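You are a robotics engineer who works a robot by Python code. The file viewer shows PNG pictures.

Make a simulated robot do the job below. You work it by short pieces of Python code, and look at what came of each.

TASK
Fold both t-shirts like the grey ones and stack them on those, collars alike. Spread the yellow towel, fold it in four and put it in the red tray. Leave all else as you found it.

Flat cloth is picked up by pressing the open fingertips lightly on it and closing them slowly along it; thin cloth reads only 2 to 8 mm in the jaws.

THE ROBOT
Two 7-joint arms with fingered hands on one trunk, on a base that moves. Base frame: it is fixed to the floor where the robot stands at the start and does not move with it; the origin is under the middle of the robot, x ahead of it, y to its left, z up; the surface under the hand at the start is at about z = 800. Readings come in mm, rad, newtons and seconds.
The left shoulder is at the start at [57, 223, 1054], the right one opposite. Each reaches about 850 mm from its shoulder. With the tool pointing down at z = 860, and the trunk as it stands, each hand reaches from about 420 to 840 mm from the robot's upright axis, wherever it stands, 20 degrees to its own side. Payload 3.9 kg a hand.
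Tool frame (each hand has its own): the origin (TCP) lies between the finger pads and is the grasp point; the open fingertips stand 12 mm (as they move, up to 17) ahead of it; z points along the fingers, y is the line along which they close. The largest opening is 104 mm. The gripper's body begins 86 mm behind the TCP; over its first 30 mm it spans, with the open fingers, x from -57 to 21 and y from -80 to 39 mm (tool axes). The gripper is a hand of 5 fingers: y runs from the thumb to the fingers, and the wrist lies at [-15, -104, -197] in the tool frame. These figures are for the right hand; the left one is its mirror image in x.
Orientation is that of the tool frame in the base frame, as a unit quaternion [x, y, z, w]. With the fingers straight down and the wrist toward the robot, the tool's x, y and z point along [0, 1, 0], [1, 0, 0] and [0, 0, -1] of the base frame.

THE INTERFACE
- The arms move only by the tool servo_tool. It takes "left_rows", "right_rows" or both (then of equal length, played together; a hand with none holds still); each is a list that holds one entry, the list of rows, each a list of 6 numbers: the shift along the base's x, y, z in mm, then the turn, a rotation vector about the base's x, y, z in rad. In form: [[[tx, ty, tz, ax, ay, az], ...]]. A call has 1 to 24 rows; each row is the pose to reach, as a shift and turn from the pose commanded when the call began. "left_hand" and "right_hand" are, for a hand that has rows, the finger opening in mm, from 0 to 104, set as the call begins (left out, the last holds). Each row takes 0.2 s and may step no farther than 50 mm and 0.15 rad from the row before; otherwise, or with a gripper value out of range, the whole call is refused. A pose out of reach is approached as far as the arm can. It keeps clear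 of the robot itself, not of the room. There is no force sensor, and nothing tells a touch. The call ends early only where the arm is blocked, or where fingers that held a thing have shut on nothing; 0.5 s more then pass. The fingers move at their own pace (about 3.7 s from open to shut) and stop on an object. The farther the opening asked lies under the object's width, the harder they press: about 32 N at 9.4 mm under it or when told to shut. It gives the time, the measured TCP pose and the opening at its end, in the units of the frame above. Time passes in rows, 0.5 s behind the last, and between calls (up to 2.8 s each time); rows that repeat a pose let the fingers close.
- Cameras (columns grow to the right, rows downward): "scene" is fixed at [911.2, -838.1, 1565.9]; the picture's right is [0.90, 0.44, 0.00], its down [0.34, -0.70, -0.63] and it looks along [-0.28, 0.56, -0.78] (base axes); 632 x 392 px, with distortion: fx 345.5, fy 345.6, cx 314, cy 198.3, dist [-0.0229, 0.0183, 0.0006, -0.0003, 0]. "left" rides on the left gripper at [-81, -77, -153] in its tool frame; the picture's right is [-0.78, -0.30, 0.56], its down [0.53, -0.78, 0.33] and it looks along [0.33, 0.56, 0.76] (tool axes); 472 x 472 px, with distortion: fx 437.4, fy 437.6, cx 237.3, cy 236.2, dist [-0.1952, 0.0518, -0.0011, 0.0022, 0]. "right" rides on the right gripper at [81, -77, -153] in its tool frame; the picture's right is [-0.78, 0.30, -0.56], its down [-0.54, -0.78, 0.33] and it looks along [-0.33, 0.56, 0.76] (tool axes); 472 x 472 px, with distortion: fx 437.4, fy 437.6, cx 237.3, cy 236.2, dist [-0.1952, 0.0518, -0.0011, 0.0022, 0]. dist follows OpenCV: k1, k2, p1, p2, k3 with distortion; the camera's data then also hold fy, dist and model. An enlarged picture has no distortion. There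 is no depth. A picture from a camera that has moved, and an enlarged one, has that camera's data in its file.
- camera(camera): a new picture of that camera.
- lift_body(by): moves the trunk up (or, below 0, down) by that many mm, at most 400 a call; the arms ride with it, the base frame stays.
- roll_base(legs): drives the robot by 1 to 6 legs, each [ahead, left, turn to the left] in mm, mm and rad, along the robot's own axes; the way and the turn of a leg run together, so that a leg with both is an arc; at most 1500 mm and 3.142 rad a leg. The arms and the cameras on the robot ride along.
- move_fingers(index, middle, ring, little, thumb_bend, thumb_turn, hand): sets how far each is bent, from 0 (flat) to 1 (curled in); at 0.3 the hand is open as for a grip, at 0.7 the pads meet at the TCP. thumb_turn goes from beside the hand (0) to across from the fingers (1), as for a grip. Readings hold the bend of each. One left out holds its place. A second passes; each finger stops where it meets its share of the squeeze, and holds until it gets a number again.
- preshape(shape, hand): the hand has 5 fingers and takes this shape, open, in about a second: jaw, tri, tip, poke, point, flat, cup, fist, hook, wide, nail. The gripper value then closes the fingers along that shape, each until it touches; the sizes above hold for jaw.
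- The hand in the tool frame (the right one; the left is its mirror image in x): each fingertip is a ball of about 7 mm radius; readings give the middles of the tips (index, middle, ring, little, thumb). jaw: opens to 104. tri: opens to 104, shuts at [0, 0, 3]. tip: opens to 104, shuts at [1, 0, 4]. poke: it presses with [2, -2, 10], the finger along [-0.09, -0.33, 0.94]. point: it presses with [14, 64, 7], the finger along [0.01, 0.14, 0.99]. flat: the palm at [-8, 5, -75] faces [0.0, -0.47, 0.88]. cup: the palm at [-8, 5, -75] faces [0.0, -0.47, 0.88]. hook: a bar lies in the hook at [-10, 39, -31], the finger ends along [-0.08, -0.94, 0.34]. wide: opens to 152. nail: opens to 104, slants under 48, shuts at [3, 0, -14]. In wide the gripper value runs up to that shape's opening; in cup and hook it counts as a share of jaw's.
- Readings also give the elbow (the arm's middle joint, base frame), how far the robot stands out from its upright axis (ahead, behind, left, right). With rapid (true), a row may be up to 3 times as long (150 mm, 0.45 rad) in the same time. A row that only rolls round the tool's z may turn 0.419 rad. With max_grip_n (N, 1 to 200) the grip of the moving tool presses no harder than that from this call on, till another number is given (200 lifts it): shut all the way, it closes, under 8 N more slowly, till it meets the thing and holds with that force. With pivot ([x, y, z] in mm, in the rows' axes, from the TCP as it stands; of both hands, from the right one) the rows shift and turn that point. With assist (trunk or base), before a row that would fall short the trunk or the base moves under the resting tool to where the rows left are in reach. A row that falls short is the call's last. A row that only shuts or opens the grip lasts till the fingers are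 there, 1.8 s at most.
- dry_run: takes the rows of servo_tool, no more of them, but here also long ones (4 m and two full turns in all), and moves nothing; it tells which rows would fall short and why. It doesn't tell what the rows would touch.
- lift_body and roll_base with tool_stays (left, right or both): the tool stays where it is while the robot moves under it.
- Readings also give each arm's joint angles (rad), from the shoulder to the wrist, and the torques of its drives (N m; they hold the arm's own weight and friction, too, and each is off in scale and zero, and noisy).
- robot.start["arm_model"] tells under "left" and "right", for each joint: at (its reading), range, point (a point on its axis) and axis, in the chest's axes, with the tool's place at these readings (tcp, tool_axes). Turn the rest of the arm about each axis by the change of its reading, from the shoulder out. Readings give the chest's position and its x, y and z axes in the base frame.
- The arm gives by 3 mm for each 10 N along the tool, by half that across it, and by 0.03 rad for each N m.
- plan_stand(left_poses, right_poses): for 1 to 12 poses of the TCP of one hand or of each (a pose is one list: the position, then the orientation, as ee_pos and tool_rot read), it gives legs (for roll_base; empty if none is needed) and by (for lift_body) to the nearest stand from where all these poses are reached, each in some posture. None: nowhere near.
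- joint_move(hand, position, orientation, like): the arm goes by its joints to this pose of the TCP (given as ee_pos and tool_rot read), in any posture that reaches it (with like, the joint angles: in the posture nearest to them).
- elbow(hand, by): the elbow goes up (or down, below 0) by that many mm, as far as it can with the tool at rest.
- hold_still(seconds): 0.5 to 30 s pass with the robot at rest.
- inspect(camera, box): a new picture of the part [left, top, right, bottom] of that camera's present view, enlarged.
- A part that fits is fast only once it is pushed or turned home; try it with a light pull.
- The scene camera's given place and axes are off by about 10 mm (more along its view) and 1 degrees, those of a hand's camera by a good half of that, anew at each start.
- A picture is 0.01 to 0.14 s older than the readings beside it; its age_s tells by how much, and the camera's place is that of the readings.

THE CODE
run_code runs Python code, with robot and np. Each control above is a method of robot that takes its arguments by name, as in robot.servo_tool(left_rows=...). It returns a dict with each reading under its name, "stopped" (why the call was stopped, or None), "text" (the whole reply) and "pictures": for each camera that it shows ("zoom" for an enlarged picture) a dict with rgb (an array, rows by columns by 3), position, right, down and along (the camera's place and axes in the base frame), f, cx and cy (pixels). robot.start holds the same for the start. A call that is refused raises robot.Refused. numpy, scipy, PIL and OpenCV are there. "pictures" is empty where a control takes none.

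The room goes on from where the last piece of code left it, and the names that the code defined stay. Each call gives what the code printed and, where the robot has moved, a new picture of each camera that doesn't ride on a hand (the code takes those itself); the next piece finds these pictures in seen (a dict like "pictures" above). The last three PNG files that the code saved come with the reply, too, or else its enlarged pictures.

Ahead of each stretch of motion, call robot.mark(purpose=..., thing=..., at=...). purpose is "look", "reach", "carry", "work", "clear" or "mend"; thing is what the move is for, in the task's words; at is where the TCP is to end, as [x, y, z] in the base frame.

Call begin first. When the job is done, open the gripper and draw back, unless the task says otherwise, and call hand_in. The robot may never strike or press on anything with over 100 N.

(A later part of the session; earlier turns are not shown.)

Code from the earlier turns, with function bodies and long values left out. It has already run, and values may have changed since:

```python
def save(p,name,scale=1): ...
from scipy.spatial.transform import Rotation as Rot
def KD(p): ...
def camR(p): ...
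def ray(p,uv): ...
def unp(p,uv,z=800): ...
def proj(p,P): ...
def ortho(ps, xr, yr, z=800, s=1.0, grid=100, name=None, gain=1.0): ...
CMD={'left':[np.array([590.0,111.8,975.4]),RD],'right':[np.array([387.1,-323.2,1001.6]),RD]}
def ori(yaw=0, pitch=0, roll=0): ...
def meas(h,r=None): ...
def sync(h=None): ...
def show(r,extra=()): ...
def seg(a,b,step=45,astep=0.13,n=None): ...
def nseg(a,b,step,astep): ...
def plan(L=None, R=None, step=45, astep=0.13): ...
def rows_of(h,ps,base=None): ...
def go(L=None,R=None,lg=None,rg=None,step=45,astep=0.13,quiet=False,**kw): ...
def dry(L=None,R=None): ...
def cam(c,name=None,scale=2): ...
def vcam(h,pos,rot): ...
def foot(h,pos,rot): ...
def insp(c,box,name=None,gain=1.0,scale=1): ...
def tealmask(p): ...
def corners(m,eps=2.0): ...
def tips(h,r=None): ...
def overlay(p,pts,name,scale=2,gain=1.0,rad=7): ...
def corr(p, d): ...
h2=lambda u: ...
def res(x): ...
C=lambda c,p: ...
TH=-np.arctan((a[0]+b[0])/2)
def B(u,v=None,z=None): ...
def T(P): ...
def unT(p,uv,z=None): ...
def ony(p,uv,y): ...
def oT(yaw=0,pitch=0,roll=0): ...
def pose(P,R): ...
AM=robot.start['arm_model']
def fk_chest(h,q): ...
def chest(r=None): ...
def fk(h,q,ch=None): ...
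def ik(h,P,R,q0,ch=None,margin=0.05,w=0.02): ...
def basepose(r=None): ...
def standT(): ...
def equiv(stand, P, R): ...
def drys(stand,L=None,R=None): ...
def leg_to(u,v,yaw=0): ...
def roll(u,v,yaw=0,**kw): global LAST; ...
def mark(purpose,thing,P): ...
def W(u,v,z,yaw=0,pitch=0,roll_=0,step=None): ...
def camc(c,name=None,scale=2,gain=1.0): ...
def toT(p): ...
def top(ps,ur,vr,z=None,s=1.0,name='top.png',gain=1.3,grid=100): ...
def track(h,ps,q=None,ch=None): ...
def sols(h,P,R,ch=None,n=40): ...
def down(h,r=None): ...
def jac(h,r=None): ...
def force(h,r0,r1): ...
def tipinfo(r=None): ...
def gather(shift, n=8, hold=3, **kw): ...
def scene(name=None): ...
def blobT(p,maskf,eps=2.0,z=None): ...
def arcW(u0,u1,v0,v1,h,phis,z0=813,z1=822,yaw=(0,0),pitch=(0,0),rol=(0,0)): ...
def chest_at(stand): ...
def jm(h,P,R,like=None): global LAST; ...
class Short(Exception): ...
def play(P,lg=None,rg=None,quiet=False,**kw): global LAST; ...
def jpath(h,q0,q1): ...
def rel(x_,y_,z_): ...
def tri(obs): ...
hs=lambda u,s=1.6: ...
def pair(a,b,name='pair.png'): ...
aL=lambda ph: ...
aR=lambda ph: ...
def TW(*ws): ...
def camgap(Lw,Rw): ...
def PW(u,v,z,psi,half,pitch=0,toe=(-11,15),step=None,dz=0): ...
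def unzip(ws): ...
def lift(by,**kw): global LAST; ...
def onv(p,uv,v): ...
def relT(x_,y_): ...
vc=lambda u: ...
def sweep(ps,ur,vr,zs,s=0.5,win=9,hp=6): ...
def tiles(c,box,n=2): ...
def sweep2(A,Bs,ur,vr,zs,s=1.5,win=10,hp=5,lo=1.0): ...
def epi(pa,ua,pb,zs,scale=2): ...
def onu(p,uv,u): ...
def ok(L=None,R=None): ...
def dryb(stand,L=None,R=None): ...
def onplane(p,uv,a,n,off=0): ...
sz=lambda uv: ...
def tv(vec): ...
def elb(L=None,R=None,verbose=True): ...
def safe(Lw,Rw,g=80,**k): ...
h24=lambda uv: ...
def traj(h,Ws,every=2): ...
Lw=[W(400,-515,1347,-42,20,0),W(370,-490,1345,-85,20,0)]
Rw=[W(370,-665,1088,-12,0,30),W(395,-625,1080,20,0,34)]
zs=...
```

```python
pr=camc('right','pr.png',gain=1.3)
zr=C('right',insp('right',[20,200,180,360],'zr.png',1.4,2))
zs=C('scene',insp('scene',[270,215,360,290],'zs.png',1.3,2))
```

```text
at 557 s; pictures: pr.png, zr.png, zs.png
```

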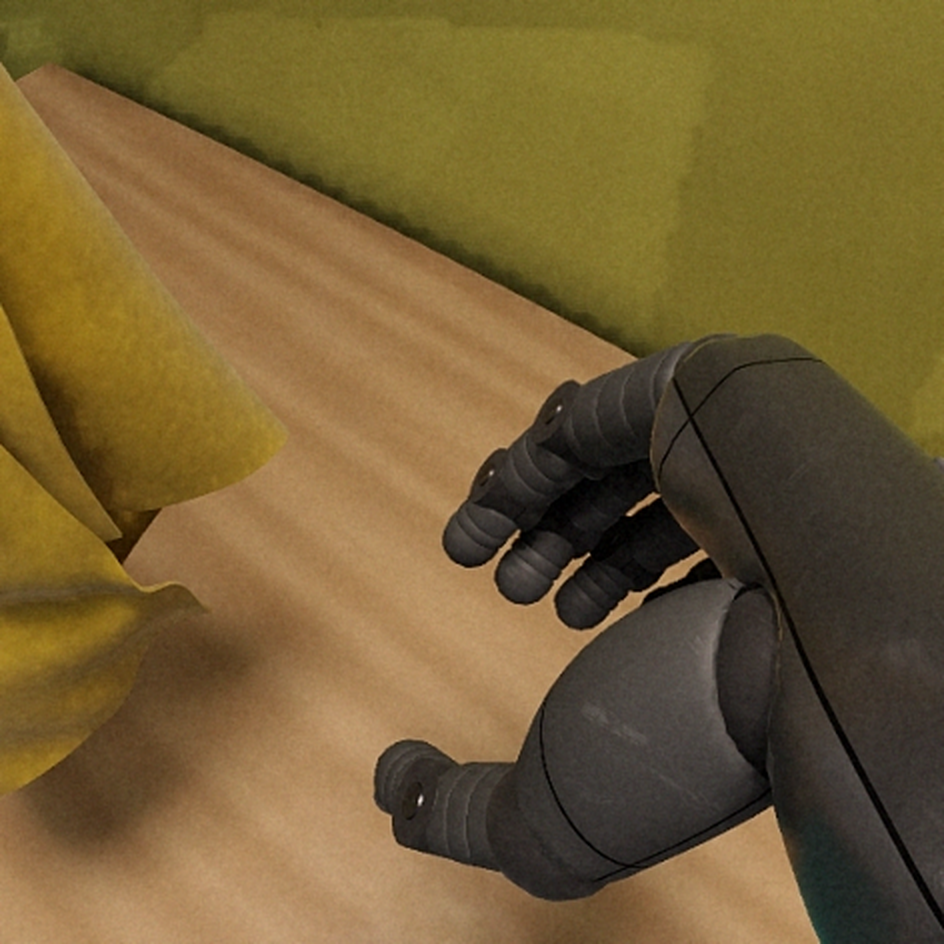

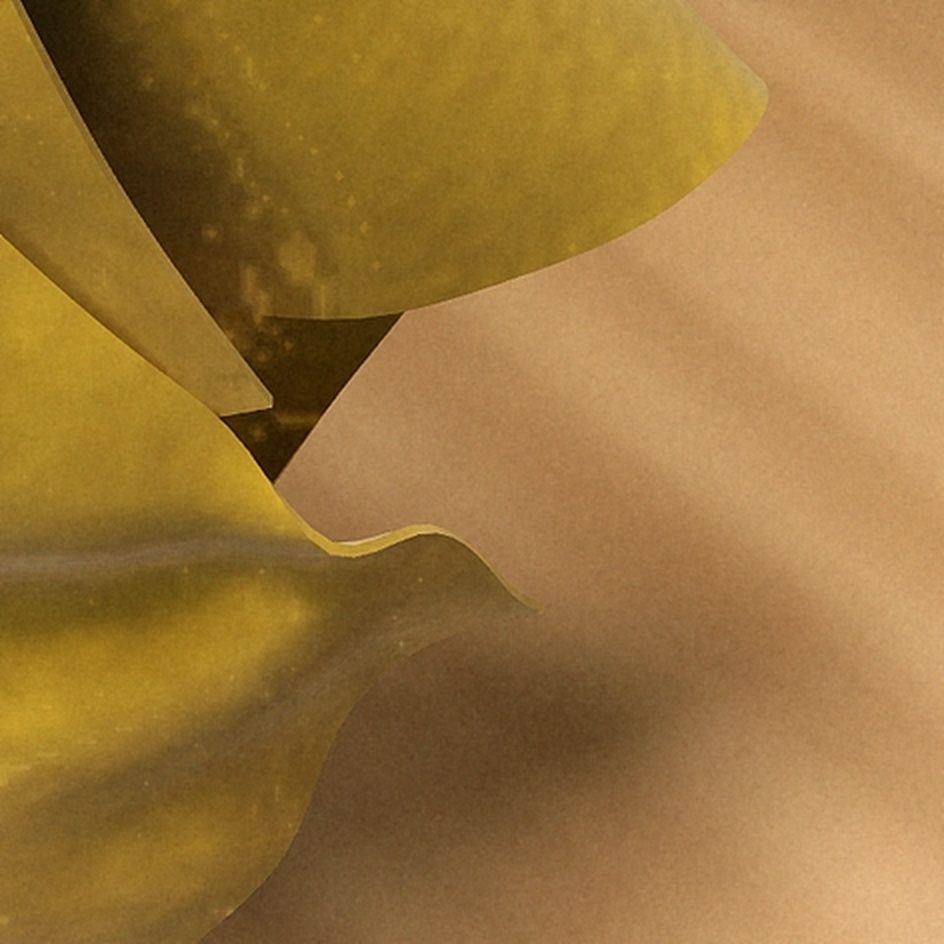

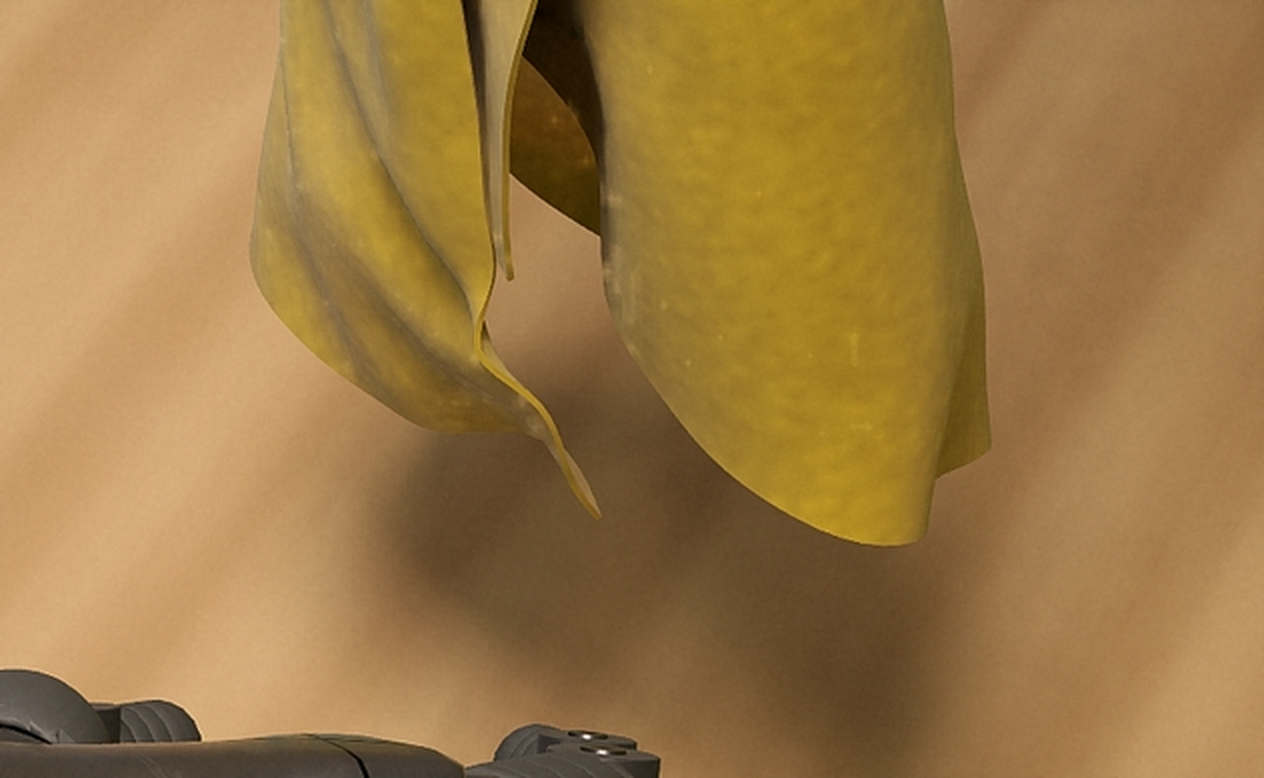

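```python
for nm,a,b in [('A',(543,608),(599,518)),('hump',(425,528),(540,405)),('kink',(340,550),(480,355)),('edge up',(225,425),(495,270)),('C',(272,405),(512,279)),('ABnear',(400,657),(535,435)),('AB2',(290,850),(430,430)),('lobe',(767,95),(920,542))]:
    print(nm,tri([(zr,h2(a)),(zs,h2(b))]))
zs_b=C('scene',insp('scene',[270,215,360,290]))
print(np.abs(zs_b['rgb'].astype(float)-zs['rgb'].astype(float)).mean())
```

```text
A (array([ 383.8, -532.3,  999.4]), [1.3, 1.3])
hump (array([ 374.9, -535.9, 1037.2]), [1.3, 1.3])
kink (array([ 365.5, -539.2, 1050.6]), [1.5, 1.5])
edge up (array([ 365. , -531.6, 1067. ]), [1.0, 1.0])
C (array([ 368.8, -532.8, 1067.5]), [1.7, 1.7])
ABnear (array([ 367.8, -527.4, 1007.1]), [1.9, 1.9])
AB2 (array([ 345.9, -528.8,  993.9]), [1.4, 1.4])
lobe (array([ 442.1, -522.6, 1031.1]), [1.1, 1.1])
2.0648449448439687
at 557 s; pictures: 851_zoom.png
```

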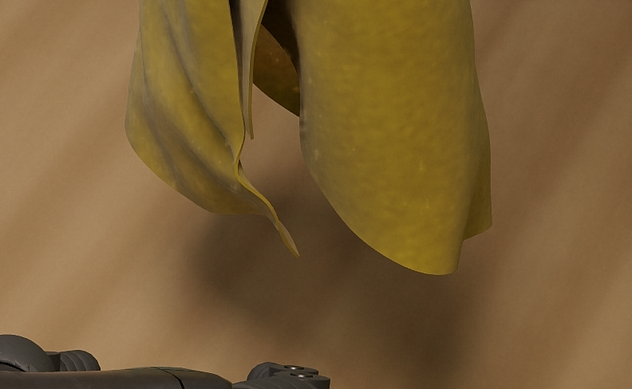

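```python
Lh=[tuple(CMD['left'])]
tg=np.array([372,-531,1016.])
wg=W(*tg,36,0,38)
zt=tv(wg[1].apply([0,0,1])); print(zt)
pre=tg+np.array([18,-42,26])
w1=W(*pre,36,0,38)
traj('right',[w1,wg],1)
if safe(Lh*2,[w1,wg]):
    go(R=[w1],rg=36,step=25)
    pr2=camc('right','pr2.png',gain=1.4)
    zr2=C('right',insp('right',[110,220,290,400],'zr2.png',1.4,2))
    zs2=C('scene',insp('scene',[270,215,360,290],'zs2.png',1.3,2))
```

```text
[-0.36  0.5  -0.79]
[ 393. -608. 1067.] [ 1.54  0.58 -1.54  1.28  1.96 -0.8   0.29] 1221
[ 392. -590. 1055.] [ 1.48  0.52 -1.49  1.18  2.04 -0.85  0.14] 1206
[ 390. -573. 1042.] [ 1.44  0.44 -1.45  1.07  2.1  -0.92 -0.01] 1193
[ 381. -552. 1029.] [ 1.42  0.42 -1.47  1.11  2.07 -0.87  0.03] 1187
[ 372. -531. 1016.] [ 1.41  0.4  -1.49  1.14  2.04 -0.81  0.07] 1182
t=557.9 stopped=None
 left pos [753.7, -511.2, 1346.0] gap 0.0  elbow [535.0, -291.0, 1302.0] err [ 0.8 -0.4  1. ]
 right pos [768.1, -596.2, 1042.9] gap 32.8  elbow [484.0, -910.1, 1195.0] err [ 0.1 -1.4  0.9]
 base [188.6, -543.4, -0.053] chest [165.7, -545.2, 1233.4] trunk [-347.0, 44.0]
at 558 s; pictures: scene, pr2.png, zr2.png, zs2.png
```

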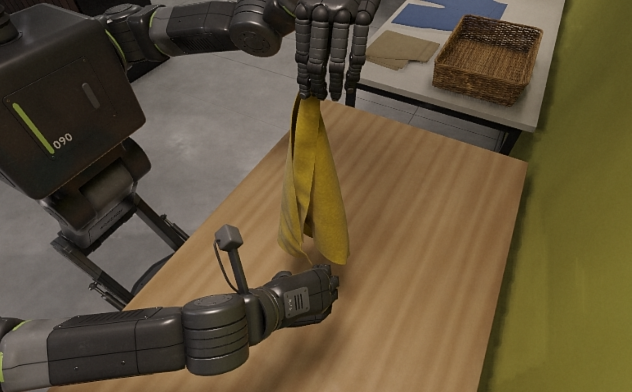

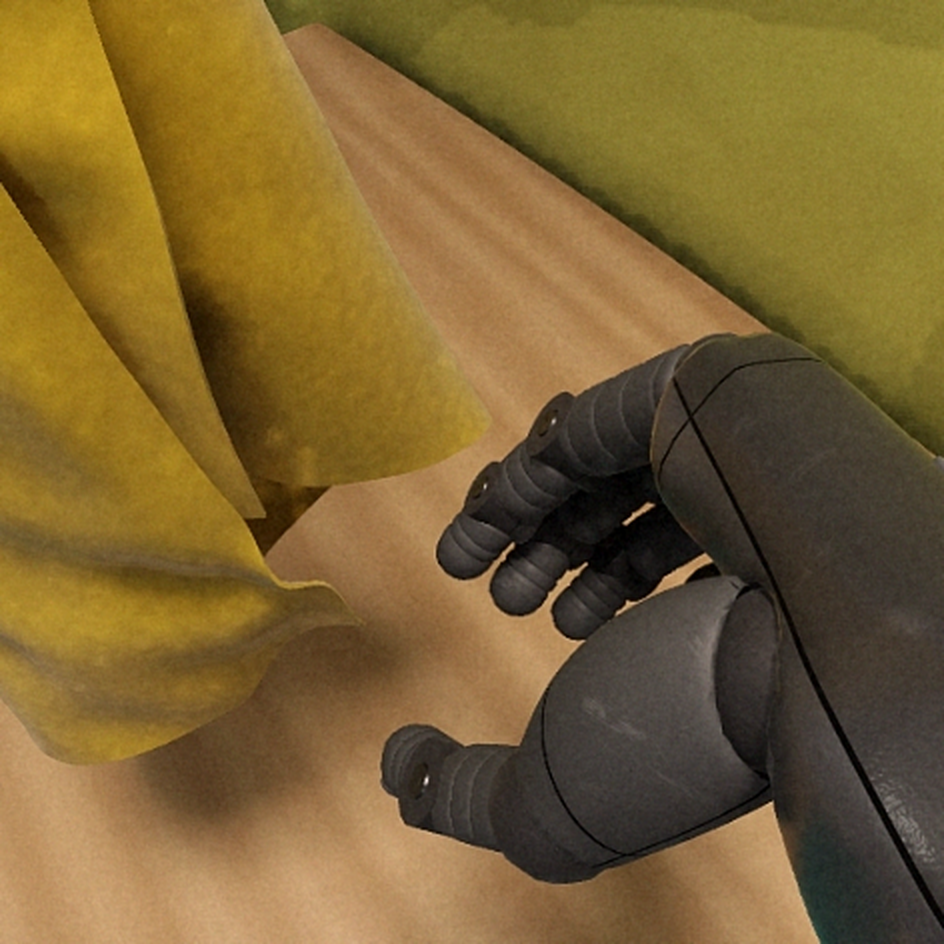

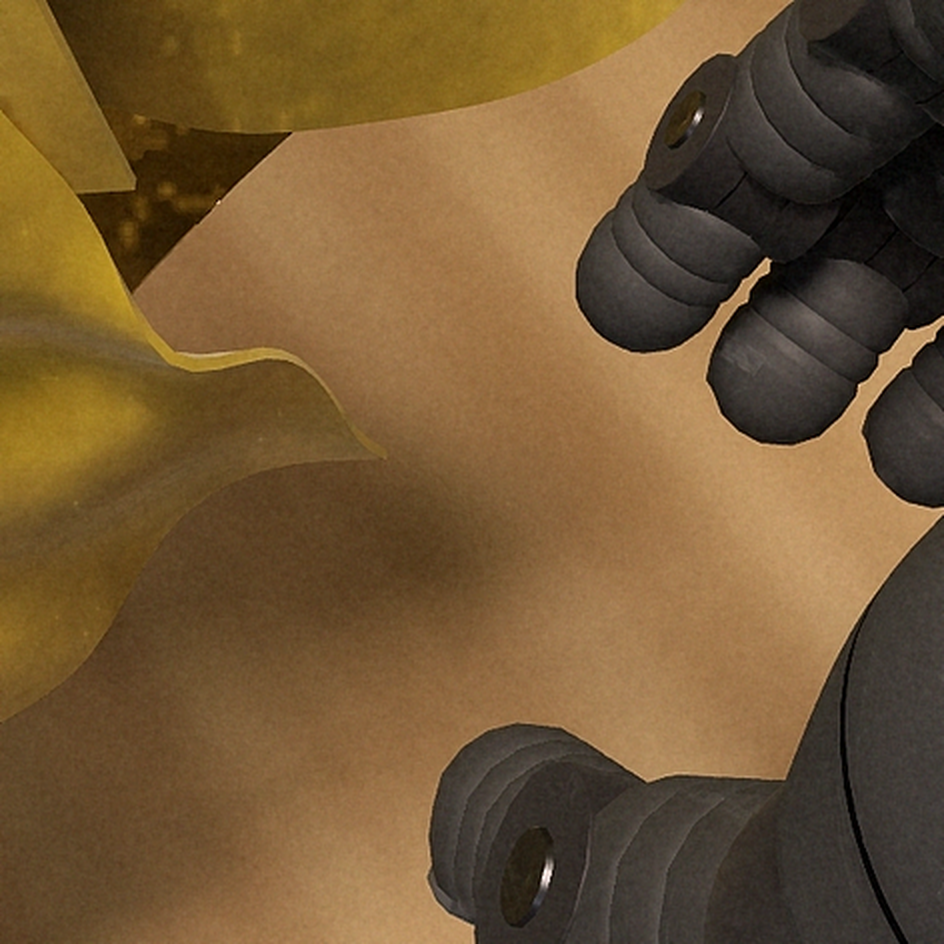

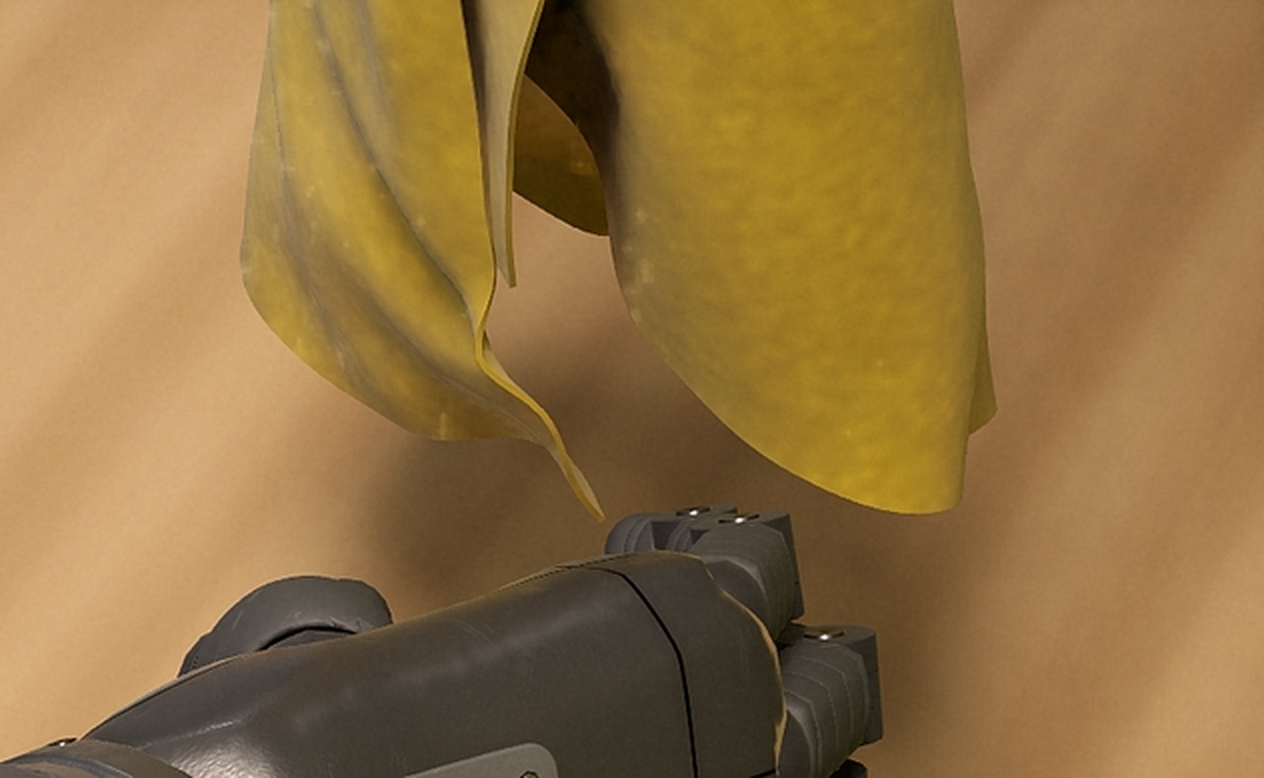

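```python
for nm,a,b,c in [('A',(386,457),(602,520),(543,608)),('hump',(278,350),(540,410),(425,528)),('kink',(185,365),(481,360),(340,550)),('C',(135,187),(513,287),(272,405)),('ABnear',(250,475),(535,441),(400,657))]:
    print(nm,tri([(zr2,h2(a)),(zs2,h2(b))]),tri([(zr2,h2(a)),(zr,h2(c))]))
```

```text
A (array([ 383.4, -529.9,  996.5]), [0.3, 0.3]) (array([ 381.2, -539.3, 1011.7]), [0.9, 0.9])
hump (array([ 375. , -535.5, 1037.2]), [0.1, 0.1]) (array([ 374.4, -538.8, 1041. ]), [0.8, 0.8])
kink (array([ 365.7, -538.9, 1050.1]), [0.7, 0.7]) (array([ 365.8, -540.2, 1050.3]), [0.4, 0.4])
C (array([ 369.1, -532.5, 1067.4]), [0.4, 0.4]) (array([ 367.9, -539.8, 1075.4]), [0.7, 0.7])
ABnear (array([ 368.8, -528.4, 1009. ]), [1.0, 1.0]) (array([ 371.2, -516.6,  985. ]), [0.3, 0.3])
at 558 s; pictures: none, as the robot has not moved
```

```python
wg=W(370,-531,1019,38,0,38)
if safe(Lh,[wg]):
    go(R=[wg],step=18,quiet=True)
    pa=camc('right','pa.png',gain=1.4)
    play({'right':[tuple(CMD['right'])]*9},rg=0)
    pb=camc('right','pb.png',gain=1.4)
    zr3=C('right',insp('right',[140,240,300,400],'zr3.png',1.6,2))
    tipinfo()
```

```text
t=563.6 stopped=None
 left pos [754.0, -510.9, 1345.9] gap 0.0  elbow [535.0, -291.0, 1302.0] err [ 1.1 -0.1  0.9]
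 right pos [750.8, -552.6, 1019.7] gap 0.0  elbow [489.0, -894.0, 1182.0] err [ 0.3 -0.9  0.7]
 base [188.6, -543.4, -0.053] chest [165.8, -544.9, 1233.4] trunk [-347.0, 44.0]
left tcp [ 371.1 -490.  1345.9] tips z [1336.4 1335.  1337.7 1350.5 1336.9] bend [0.66, 0.72, 0.72, 0.72, 0.7, 1.0] gap 0.0 tq [18.89, 0.01, 2.95, 3.13, 0.76, 0.82, -0.02]
right tcp [ 370.4 -531.9 1019.7] tips z [1013.  1001.7  995.9  995.1 1009.9] bend [0.7, 0.71, 0.72, 0.72, 0.7, 1.0] gap 0.0 tq [18.74, -1.25, 6.2, 0.42, 0.6, 0.45, -0.05]
at 565 s; pictures: scene, pa.png, pb.png, zr3.png
```

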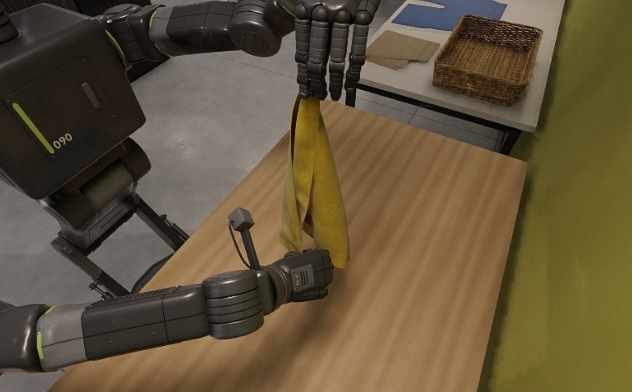

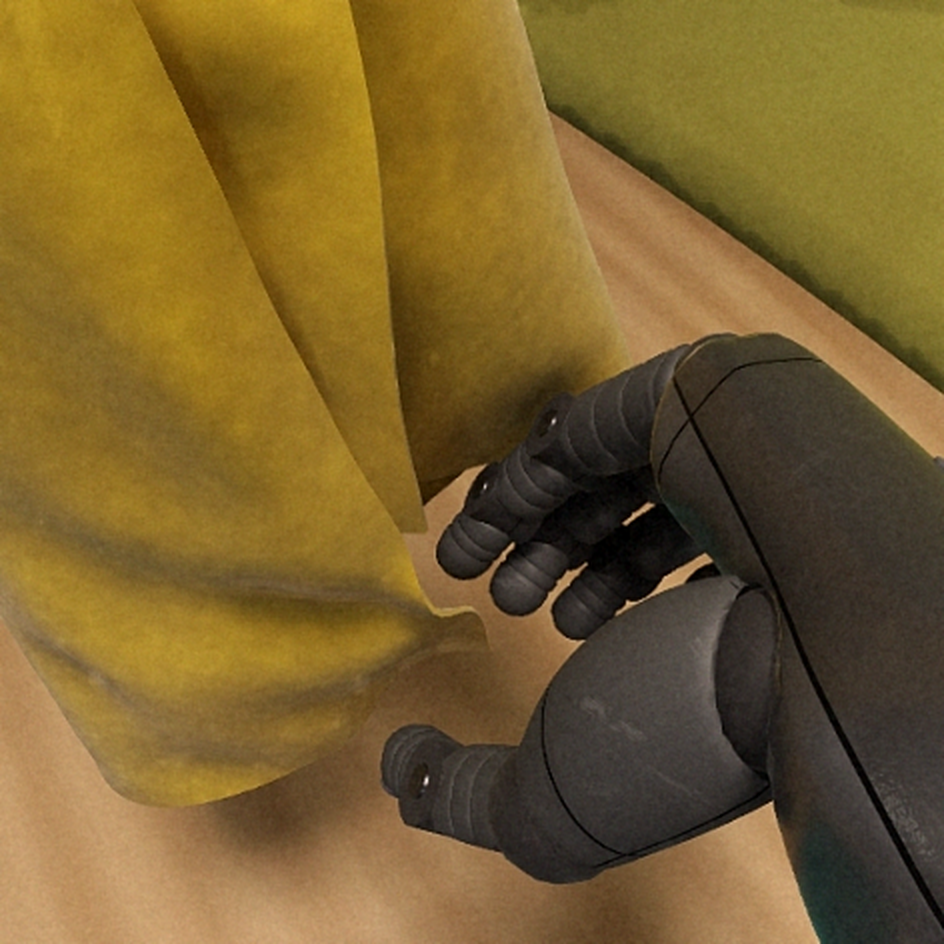

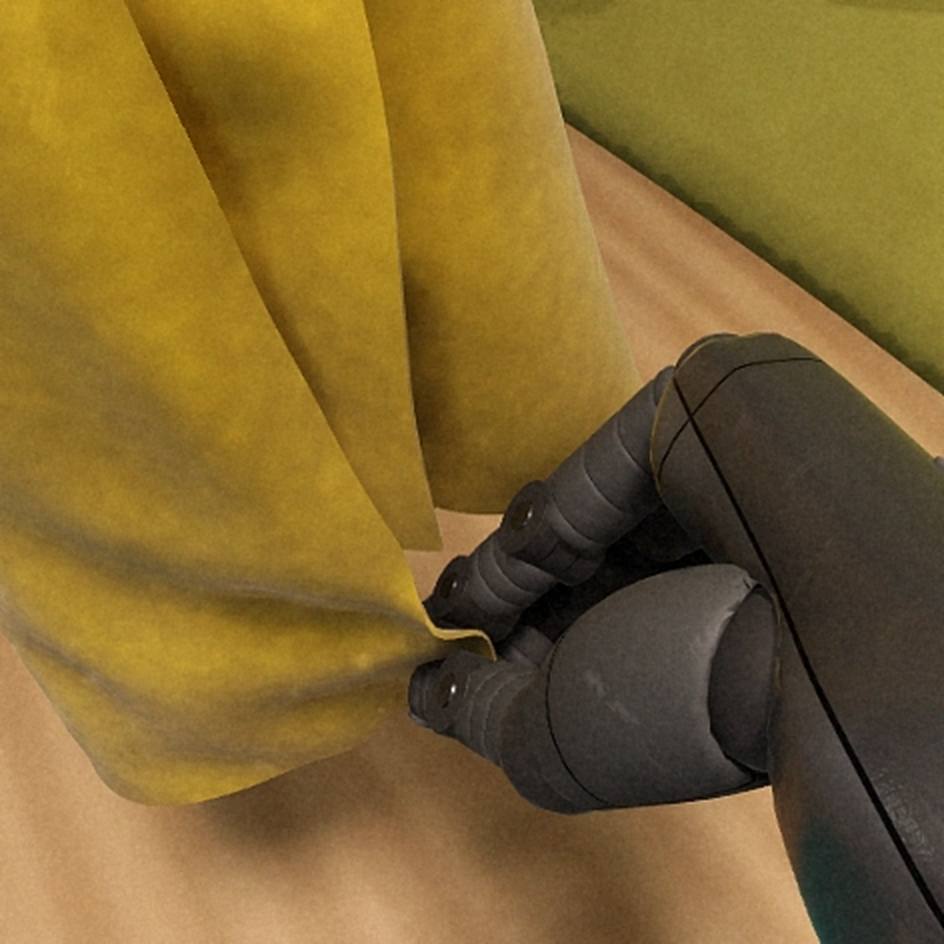

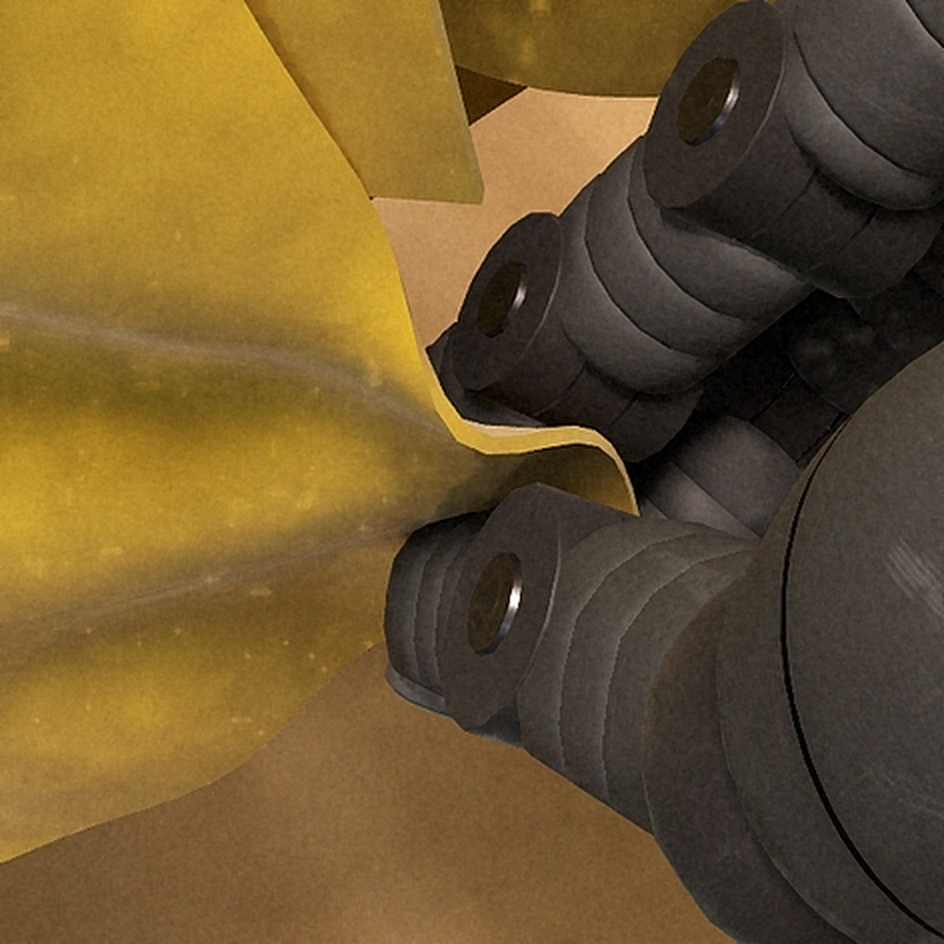

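```python
def chestat(stand,tr=0):
    t=tr/170; c=(1-t)*np.array([18.7,0,1059.5])+t*np.array([-23,0,1233.4]); a=(1-t)*0.165+t*0.011
    Rz=Rot.from_euler('z',TH+np.radians(stand[2]))
    return B(stand[0],stand[1],0)*np.array([1,1,0])+Rz.apply(c),(Rz*Rot.from_euler('y',-a)).as_matrix()
print(chest()); print(chestat((-191.4,-555.5,0.32),170))
Q0={'left':np.array([1.5,0.5,-1.0,1.6,0.9,-1.65,0.8]),'right':np.array([1.5,0.5,-1.0,1.6,0.9,-1.65,0.8])}
def offl(stand,tr,Lw,Rw):
    ch=chestat(stand,tr)
    for h,Ws in (('left',Lw),('right',Rw)):
        if Ws is None: continue
        q=Q0[h].copy()
        for w in Ws:
            q,ep,er=ik(h,w[0],w[1],q,ch); print(h,T(w[0]).round(),q.round(2),'err',round(ep,1),round(er,2),'elb',round(fk(h,q,ch)[2][3][2]))
    if Lw and Rw: print('camgap',camgap(Lw,Rw))
psi=20; f=np.array([np.cos(np.radians(psi)),np.sin(np.radians(psi))]); n=np.array([-f[1],f[0]])
M=np.array([315,-480.]); S1=(*(M-565*f),psi); print(S1)
Lw,Rw=unzip([PW(*(M+250*f),1150,psi,163,25,(-8,8)),PW(*(M-150*f),820,psi,163,30,(-8,8))])
offl(S1,100,Lw,Rw)
Lw,Rw=unzip([PW(*(M-150*f),809,psi,170,0,(-15,15)),PW(*(M+150*f),822,psi,170,30,(-15,15))])
offl(S1,30,Lw,Rw)
M1=M+80*f; S2=(-155,-330,-28)
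Lw,Rw=unzip([PW(*(M1+172*n),809,psi-90,68,0,(-28,28)),PW(*(M1),985,psi-90,68,12,(-28,28)),PW(*(M1-172*n),825,psi-90,68,25,(-28,28))])
offl(S2,30,Lw,Rw)
```

```text
(array([ 165.8, -544.9, 1233.4]), array([[ 1.  ,  0.06,  0.01],
       [-0.06,  1.  , -0.  ],
       [-0.01,  0.  ,  1.  ]]))
(array([ 165.62, -542.14, 1233.4 ]), array([[ 1.  ,  0.05, -0.01],
       [-0.05,  1.  ,  0.  ],
       [ 0.01,  0.  ,  1.  ]]))
(np.float64(-215.9263307440383), np.float64(-673.2413809790028), 20)
left [ 494. -241. 1150.] [ 1.55  0.16 -0.97  0.5   0.89 -0.83  0.16] err 0.0 0.0 elb 1195
left [ 118. -378.  820.] [ 0.32  0.96 -1.2   2.28 -0.48 -1.09  1.46] err 0.1 0.0 elb 980
right [ 606. -548. 1150.] [ 1.55  0.17 -0.97  0.5   0.9  -0.83  0.15] err 0.0 0.0 elb 1196
right [ 230. -684.  820.] [ 0.31  0.97 -1.19  2.28 -0.48 -1.08  1.46] err 0.1 0.0 elb 982
camgap [203, 205]
left [ 116. -372.  809.] [ 0.75  1.   -1.16  2.34  0.65 -1.32  1.02] err 0.0 0.0 elb 981
left [ 398. -269.  822.] [ 0.83  0.62 -1.09  1.38  0.37 -0.55  0.79] err 0.0 0.0 elb 948
right [ 232. -691.  809.] [ 0.74  1.01 -1.16  2.34  0.65 -1.31  1.01] err 0.1 0.0 elb 982
right [ 514. -588.  822.] [ 0.83  0.62 -1.09  1.38  0.38 -0.55  0.78] err 0.0 0.0 elb 948
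camgap [223, 258]
left [ 395. -268.  809.] [ 0.69  1.22 -0.93  1.73  1.82 -1.11 -0.91] err 0.0 0.0 elb 1018
left [ 454. -429.  985.] [ 1.13  0.76 -0.85  1.35  1.79 -1.36 -0.71] err 0.0 0.0 elb 1035
left [ 513. -591.  825.] [ 1.17  0.09 -0.77  0.13  1.88 -1.19 -1.56] err 0.2 0.0 elb 1025
right [ 267. -314.  809.] [ 1.   -0.35 -1.54  1.51  0.54 -1.96  1.9 ] err 12.3 0.03 elb 970
right [ 326. -476.  985.] [ 1.55 -0.05 -1.5   1.65  0.86 -1.89  1.79] err 0.0 0.0 elb 1137
right [ 385. -638.  825.] [ 1.32  0.2  -1.86  1.55  0.37 -1.47  1.87] err 0.0 0.0 elb 1054
camgap [65, 94, 119]
at 565 s; pictures: none, as the robot has not moved
```

```python
def chestat(stand,tr=0):
    t=tr/170; c=(1-t)*np.array([18.7,0,1059.5])+t*np.array([-23,0,1233.4]); a=(1-t)*0.165+t*0.011
    Rz=Rot.from_euler('z',TH+np.radians(stand[2]))
    return B(stand[0],stand[1],0)*np.array([1,1,0])+Rz.apply(c),(Rz*Rot.from_euler('y',a)).as_matrix()
def score(stand,tr,Lw,Rw):
    ch=chestat(stand,tr); m=9; el=9999
    for h,Ws in (('left',Lw),('right',Rw)):
        if Ws is None: continue
        q=Q0[h].copy(); rg=np.array(AM[h]['range'])
        for w in Ws:
            q,ep,er=ik(h,w[0],w[1],q,ch)
            if ep>1 or er>0.02: return -1,0
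            mm=np.minimum(q-rg[:,0],rg[:,1]-q); mm[3]=min((q[3]-0.03)*0.4,rg[3,1]-q[3])
            m=min(m,mm.min()); el=min(el,fk(h,q,ch)[2][3][2])
    return round(m,2),round(el)
for psi in (20,30,40):
    f=np.array([np.cos(np.radians(psi)),np.sin(np.radians(psi))]); n=np.array([-f[1],f[0]])
    M=np.array([305,-520.]); M1=M+80*f
    Lw,Rw=unzip([PW(*(M1+172*n),809,psi-90,68,0,(-28,28)),PW(*(M1),985,psi-90,68,12,(-28,28)),PW(*(M1-172*n),825,psi-90,68,25,(-28,28))])
    res=[]
    for v in (-230,-280,-330,-380):
        for hd in (-25,-40):
            res.append((score((-160,v,hd),20,Lw,Rw),v,hd))
    print(psi,sorted(res,reverse=True)[:4])
```

```text
20 [((np.float64(0.05), 953), -280, -40), ((-1, 0), -230, -25), ((-1, 0), -230, -40), ((-1, 0), -280, -25)]
30 [((np.float64(0.14), 933), -230, -40), ((np.float64(0.11), 936), -280, -40), ((np.float64(0.08), 970), -330, -25), ((np.float64(0.06), 947), -380, -25)]
40 [((np.float64(0.22), 926), -230, -40), ((np.float64(0.17), 924), -280, -40), ((np.float64(0.13), 912), -330, -40), ((np.float64(0.08), 925), -380, -25)]
at 565 s; pictures: none, as the robot has not moved
```

```python
import itertools,time
t0=time.time()
for psi in (25,35,45):
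  for Mu in (275,305):
    f=np.array([np.cos(np.radians(psi)),np.sin(np.radians(psi))]); n=np.array([-f[1],f[0]])
    M=np.array([Mu,-600.]); M1=M+80*f
    Lw,Rw=unzip([PW(*(M1+172*n),809,psi-90,68,0,(-28,28)),PW(*(M1-172*n),825,psi-90,68,25,(-28,28))])
    res=[(score((-165,v,-30),20,Lw,Rw),v) for v in (-240,-290,-340,-390,-440)]
    Lw,Rw=unzip([PW(*(M-150*f),809,psi,170,0,(-15,15)),PW(*(M+150*f),822,psi,170,30,(-15,15))])
    r1=[(score((u,v,min(psi,30)),20,Lw,Rw),u,v) for u in (-170,-210,-250) for v in (-780,-840,-900,-960)]
    print(psi,Mu,'F2',sorted(res,reverse=True)[:2],'F1',sorted(r1,reverse=True)[:2])
print(time.time()-t0)
```

```text
25 275 F2 [((np.float64(0.09), 974), -340), ((np.float64(0.06), 952), -390)] F1 [((np.float64(0.38), 932), -250, -960), ((np.float64(0.3), 926), -210, -960)]
25 305 F2 [((np.float64(0.08), 980), -390), ((-1, 0), -240)] F1 [((np.float64(0.38), 930), -210, -960), ((np.float64(0.37), 941), -250, -900)]
35 275 F2 [((np.float64(0.08), 931), -390), ((np.float64(0.06), 945), -340)] F1 [((np.float64(0.33), 938), -250, -960), ((np.float64(0.23), 928), -250, -900)]
35 305 F2 [((np.float64(0.08), 935), -440), ((np.float64(0.07), 925), -340)] F1 [((np.float64(0.33), 935), -250, -900), ((np.float64(0.3), 936), -210, -960)]
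45 275 F2 [((np.float64(0.22), 919), -240), ((np.float64(0.17), 914), -290)] F1 [((np.float64(0.17), 929), -250, -900), ((np.float64(0.11), 917), -250, -840)]
45 305 F2 [((np.float64(0.22), 919), -290), ((np.float64(0.15), 919), -340)] F1 [((np.float64(0.17), 934), -210, -960), ((np.float64(0.15), 920), -250, -840)]
1.6722712516784668
at 565 s; pictures: none, as the robot has not moved
```

```python
Lw=[W(385,-465,1325,-60,20,0),W(400,-425,1280,-30,20,0),W(410,-399,1235,-8,20,0)]
Rw=[W(365,-620,1075,28,5,30),W(385,-700,1160,16,14,15),W(410,-713,1235,8,20,0)]
P=plan(Lw,Rw); print([round(np.linalg.norm(a[0]-b[0])) for a,b in zip(P['left'],P['right'])])
traj('right',Rw)
if safe(Lw,Rw):
    mark('work','spread the yellow towel',(410,-713,1235))
    go(L=Lw,R=Rw,step=35)
    pl=camc('left','pl.png',gain=1.3); pr=camc('right','pr.png',gain=1.3)
    zs=C('scene',insp('scene',[150,60,450,390],'zs.png',1.3,2))
    tipinfo()
```

```text
[315, 304, 298, 295, 287, 284, 285, 291, 300, 299, 304, 314]
[ 368. -561. 1038.] [ 1.46  0.51 -1.52  1.28  1.98 -0.78  0.17] 1200
[ 365. -620. 1075.] [ 1.6   0.71 -1.61  1.52  1.8  -0.69  0.43] 1239
[ 375. -660. 1117.] [ 1.76  0.79 -1.7   1.64  1.57 -0.7   0.69] 1276
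[ 385. -700. 1160.] [ 1.89  0.85 -1.74  1.72  1.35 -0.77  0.88] 1302
[ 402. -709. 1210.] [ 2.01  0.77 -1.75  1.7   1.21 -0.93  0.98] 1334
[ 410. -713. 1235.] [ 2.06  0.72 -1.76  1.68  1.15 -1.01  1.  ] 1350
t=571.4 stopped=None
 left pos [798.1, -423.9, 1236.4] gap 0.0  elbow [509.0, -184.0, 1190.0] err [-0.  -1.6  1.4]
 right pos [779.2, -736.7, 1235.5] gap 0.0  elbow [408.0, -985.0, 1350.0] err [-0.6 -0.9  0.5]
 base [188.6, -543.4, -0.053] chest [164.9, -545.2, 1232.8] trunk [-347.0, 44.0]
left tcp [ 410.1 -400.6 1236.4] tips z [1225.9 1226.4 1228.4 1241.1 1228.5] bend [0.65, 0.72, 0.72, 0.72, 0.7, 1.0] gap 0.0 tq [17.17, 0.36, 5.93, 1.1, -0.73, 0.86, -0.04]
right tcp [ 409.5 -714.  1235.5] tips z [1225.3 1225.8 1227.5 1240.1 1223.5] bend [0.7, 0.71, 0.72, 0.72, 0.71, 1.0] gap 0.0 tq [15.61, -2.76, 6.61, -3.13, -0.63, 0.42, -0.04]
at 573 s; pictures: scene, pl.png, pr.png, zs.png
```

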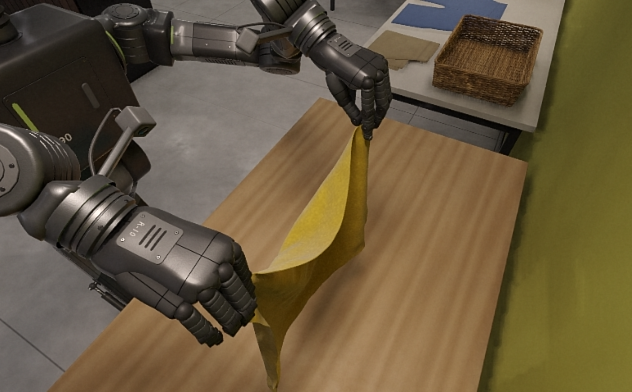

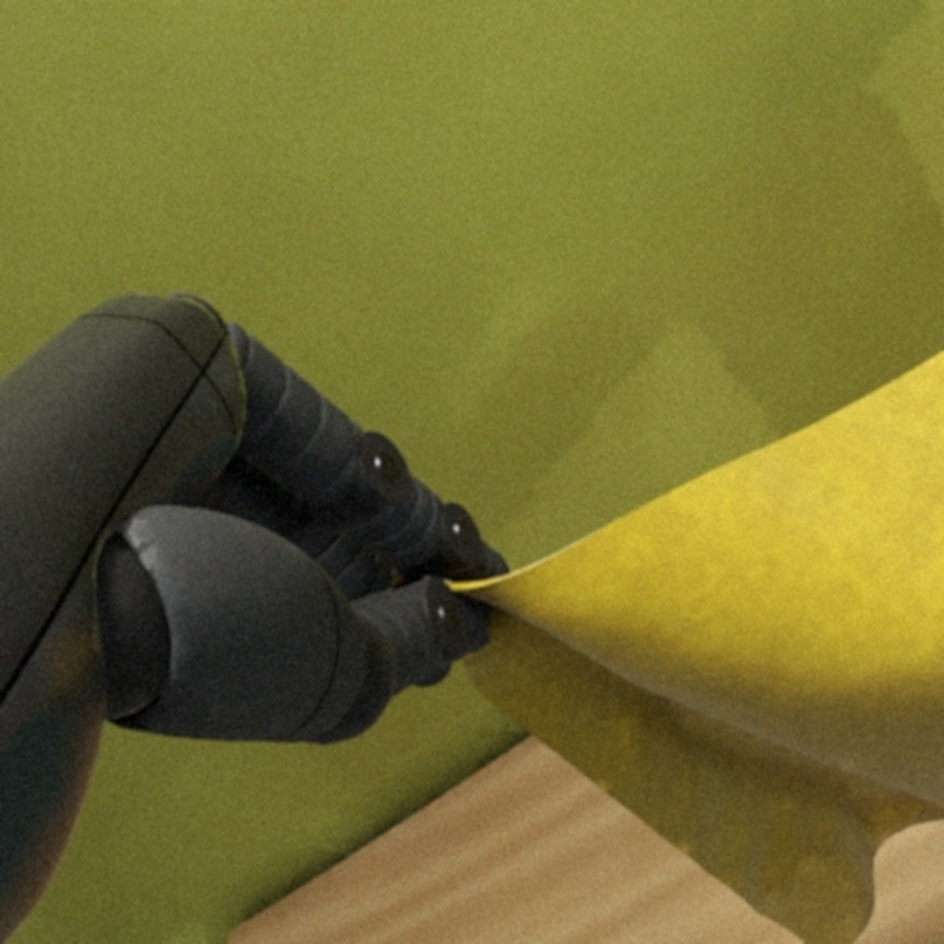

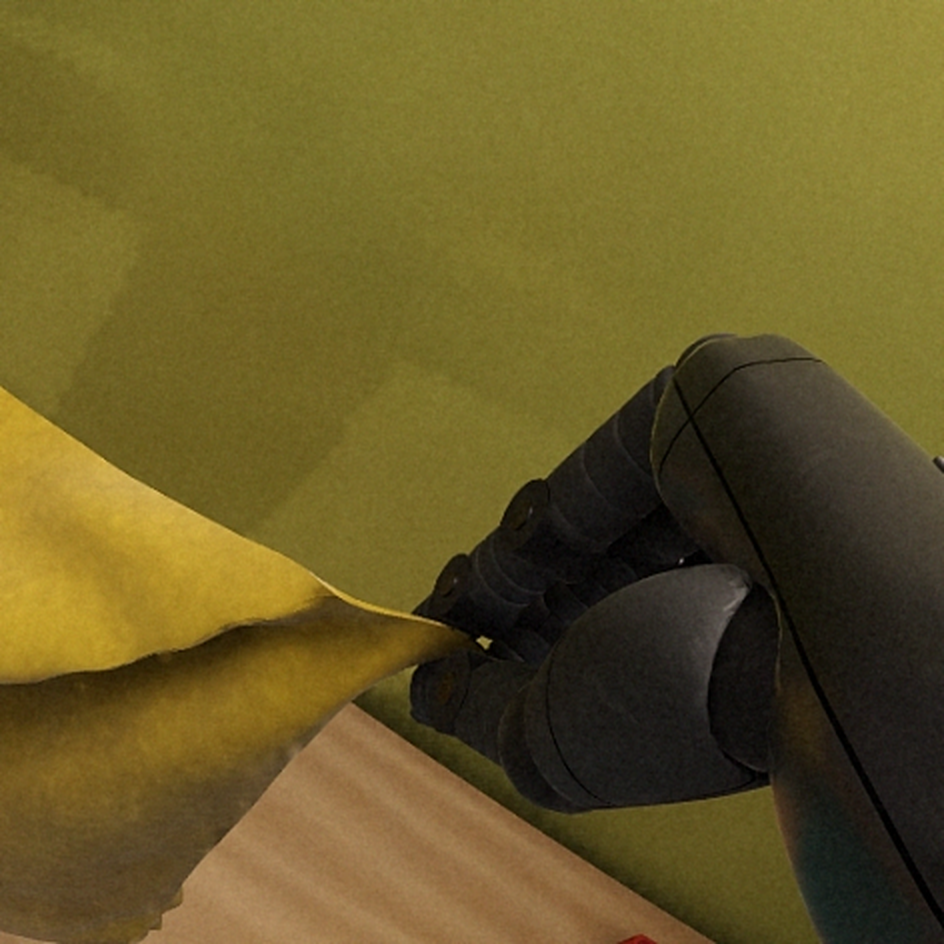

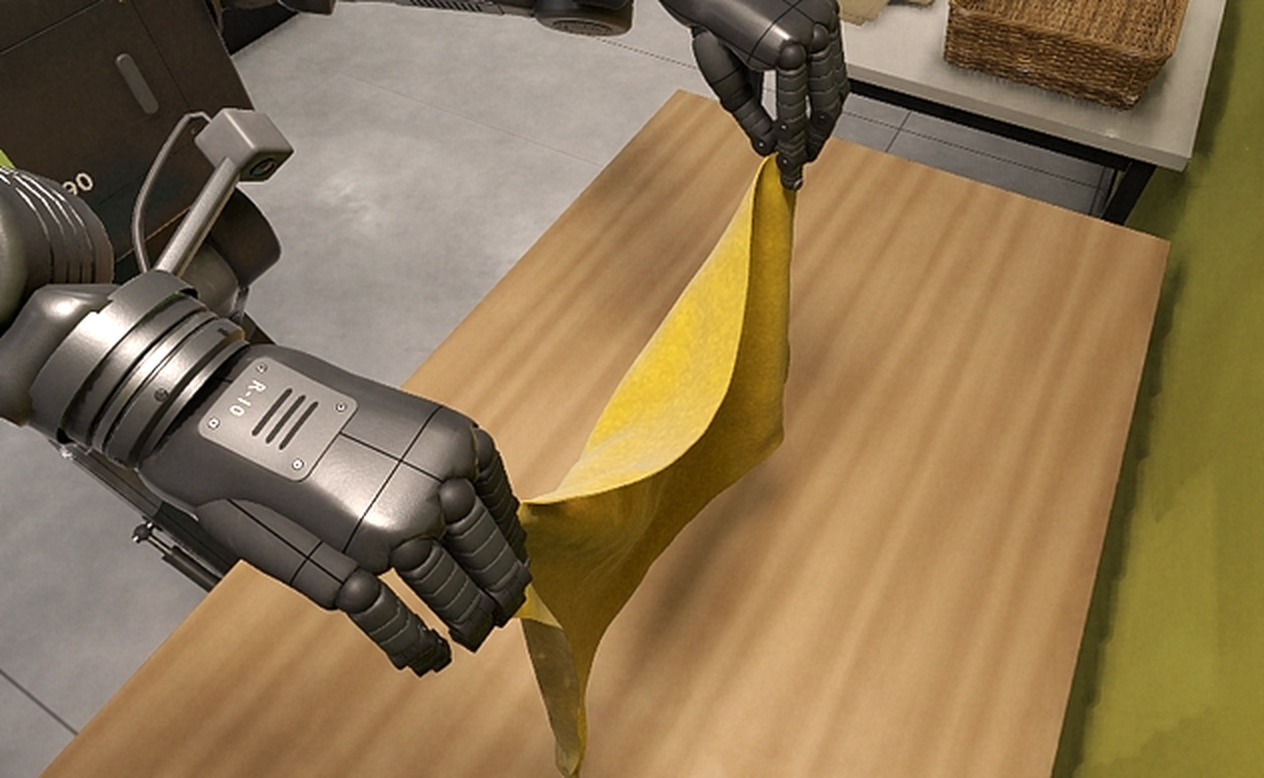

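```python
Lw=[W(410,-391,1215,-6,8,0)]; Rw=[W(410,-721,1215,6,8,0)]
if safe(Lw,Rw):
    go(L=Lw,R=Rw,step=12,astep=0.07)
    pl=camc('left','pl.png',gain=1.3); pr=camc('right','pr.png',gain=1.3)
    zs=C('scene',insp('scene',[150,60,450,390],'zs.png',1.3,2))
    tipinfo()
```

```text
t=577.5 stopped=None
 left pos [798.4, -415.6, 1216.2] gap 0.0  elbow [518.0, -201.0, 1205.0] err [-0.2 -1.3  1.2]
 right pos [779.2, -744.4, 1216.1] gap 0.0  elbow [424.0, -966.0, 1353.0] err [-0.1 -0.7  1.1]
 base [188.6, -543.4, -0.053] chest [165.2, -545.0, 1232.8] trunk [-347.0, 44.0]
left tcp [ 409.9 -392.3 1216.2] tips z [1204.6 1206.5 1208.1 1221.1 1208.1] bend [0.65, 0.72, 0.72, 0.72, 0.7, 1.0] gap 0.0 tq [17.57, 1.53, 5.76, 1.31, -0.64, 0.83, 0.01]
right tcp [ 410.  -721.7 1216.1] tips z [1205.3 1205.2 1208.4 1220.9 1205.5] bend [0.7, 0.71, 0.72, 0.72, 0.71, 1.0] gap 0.0 tq [16.1, -2.57, 6.23, -2.76, -0.58, 0.54, 0.0]
at 579 s; pictures: scene, pl.png, pr.png, zs.png
```

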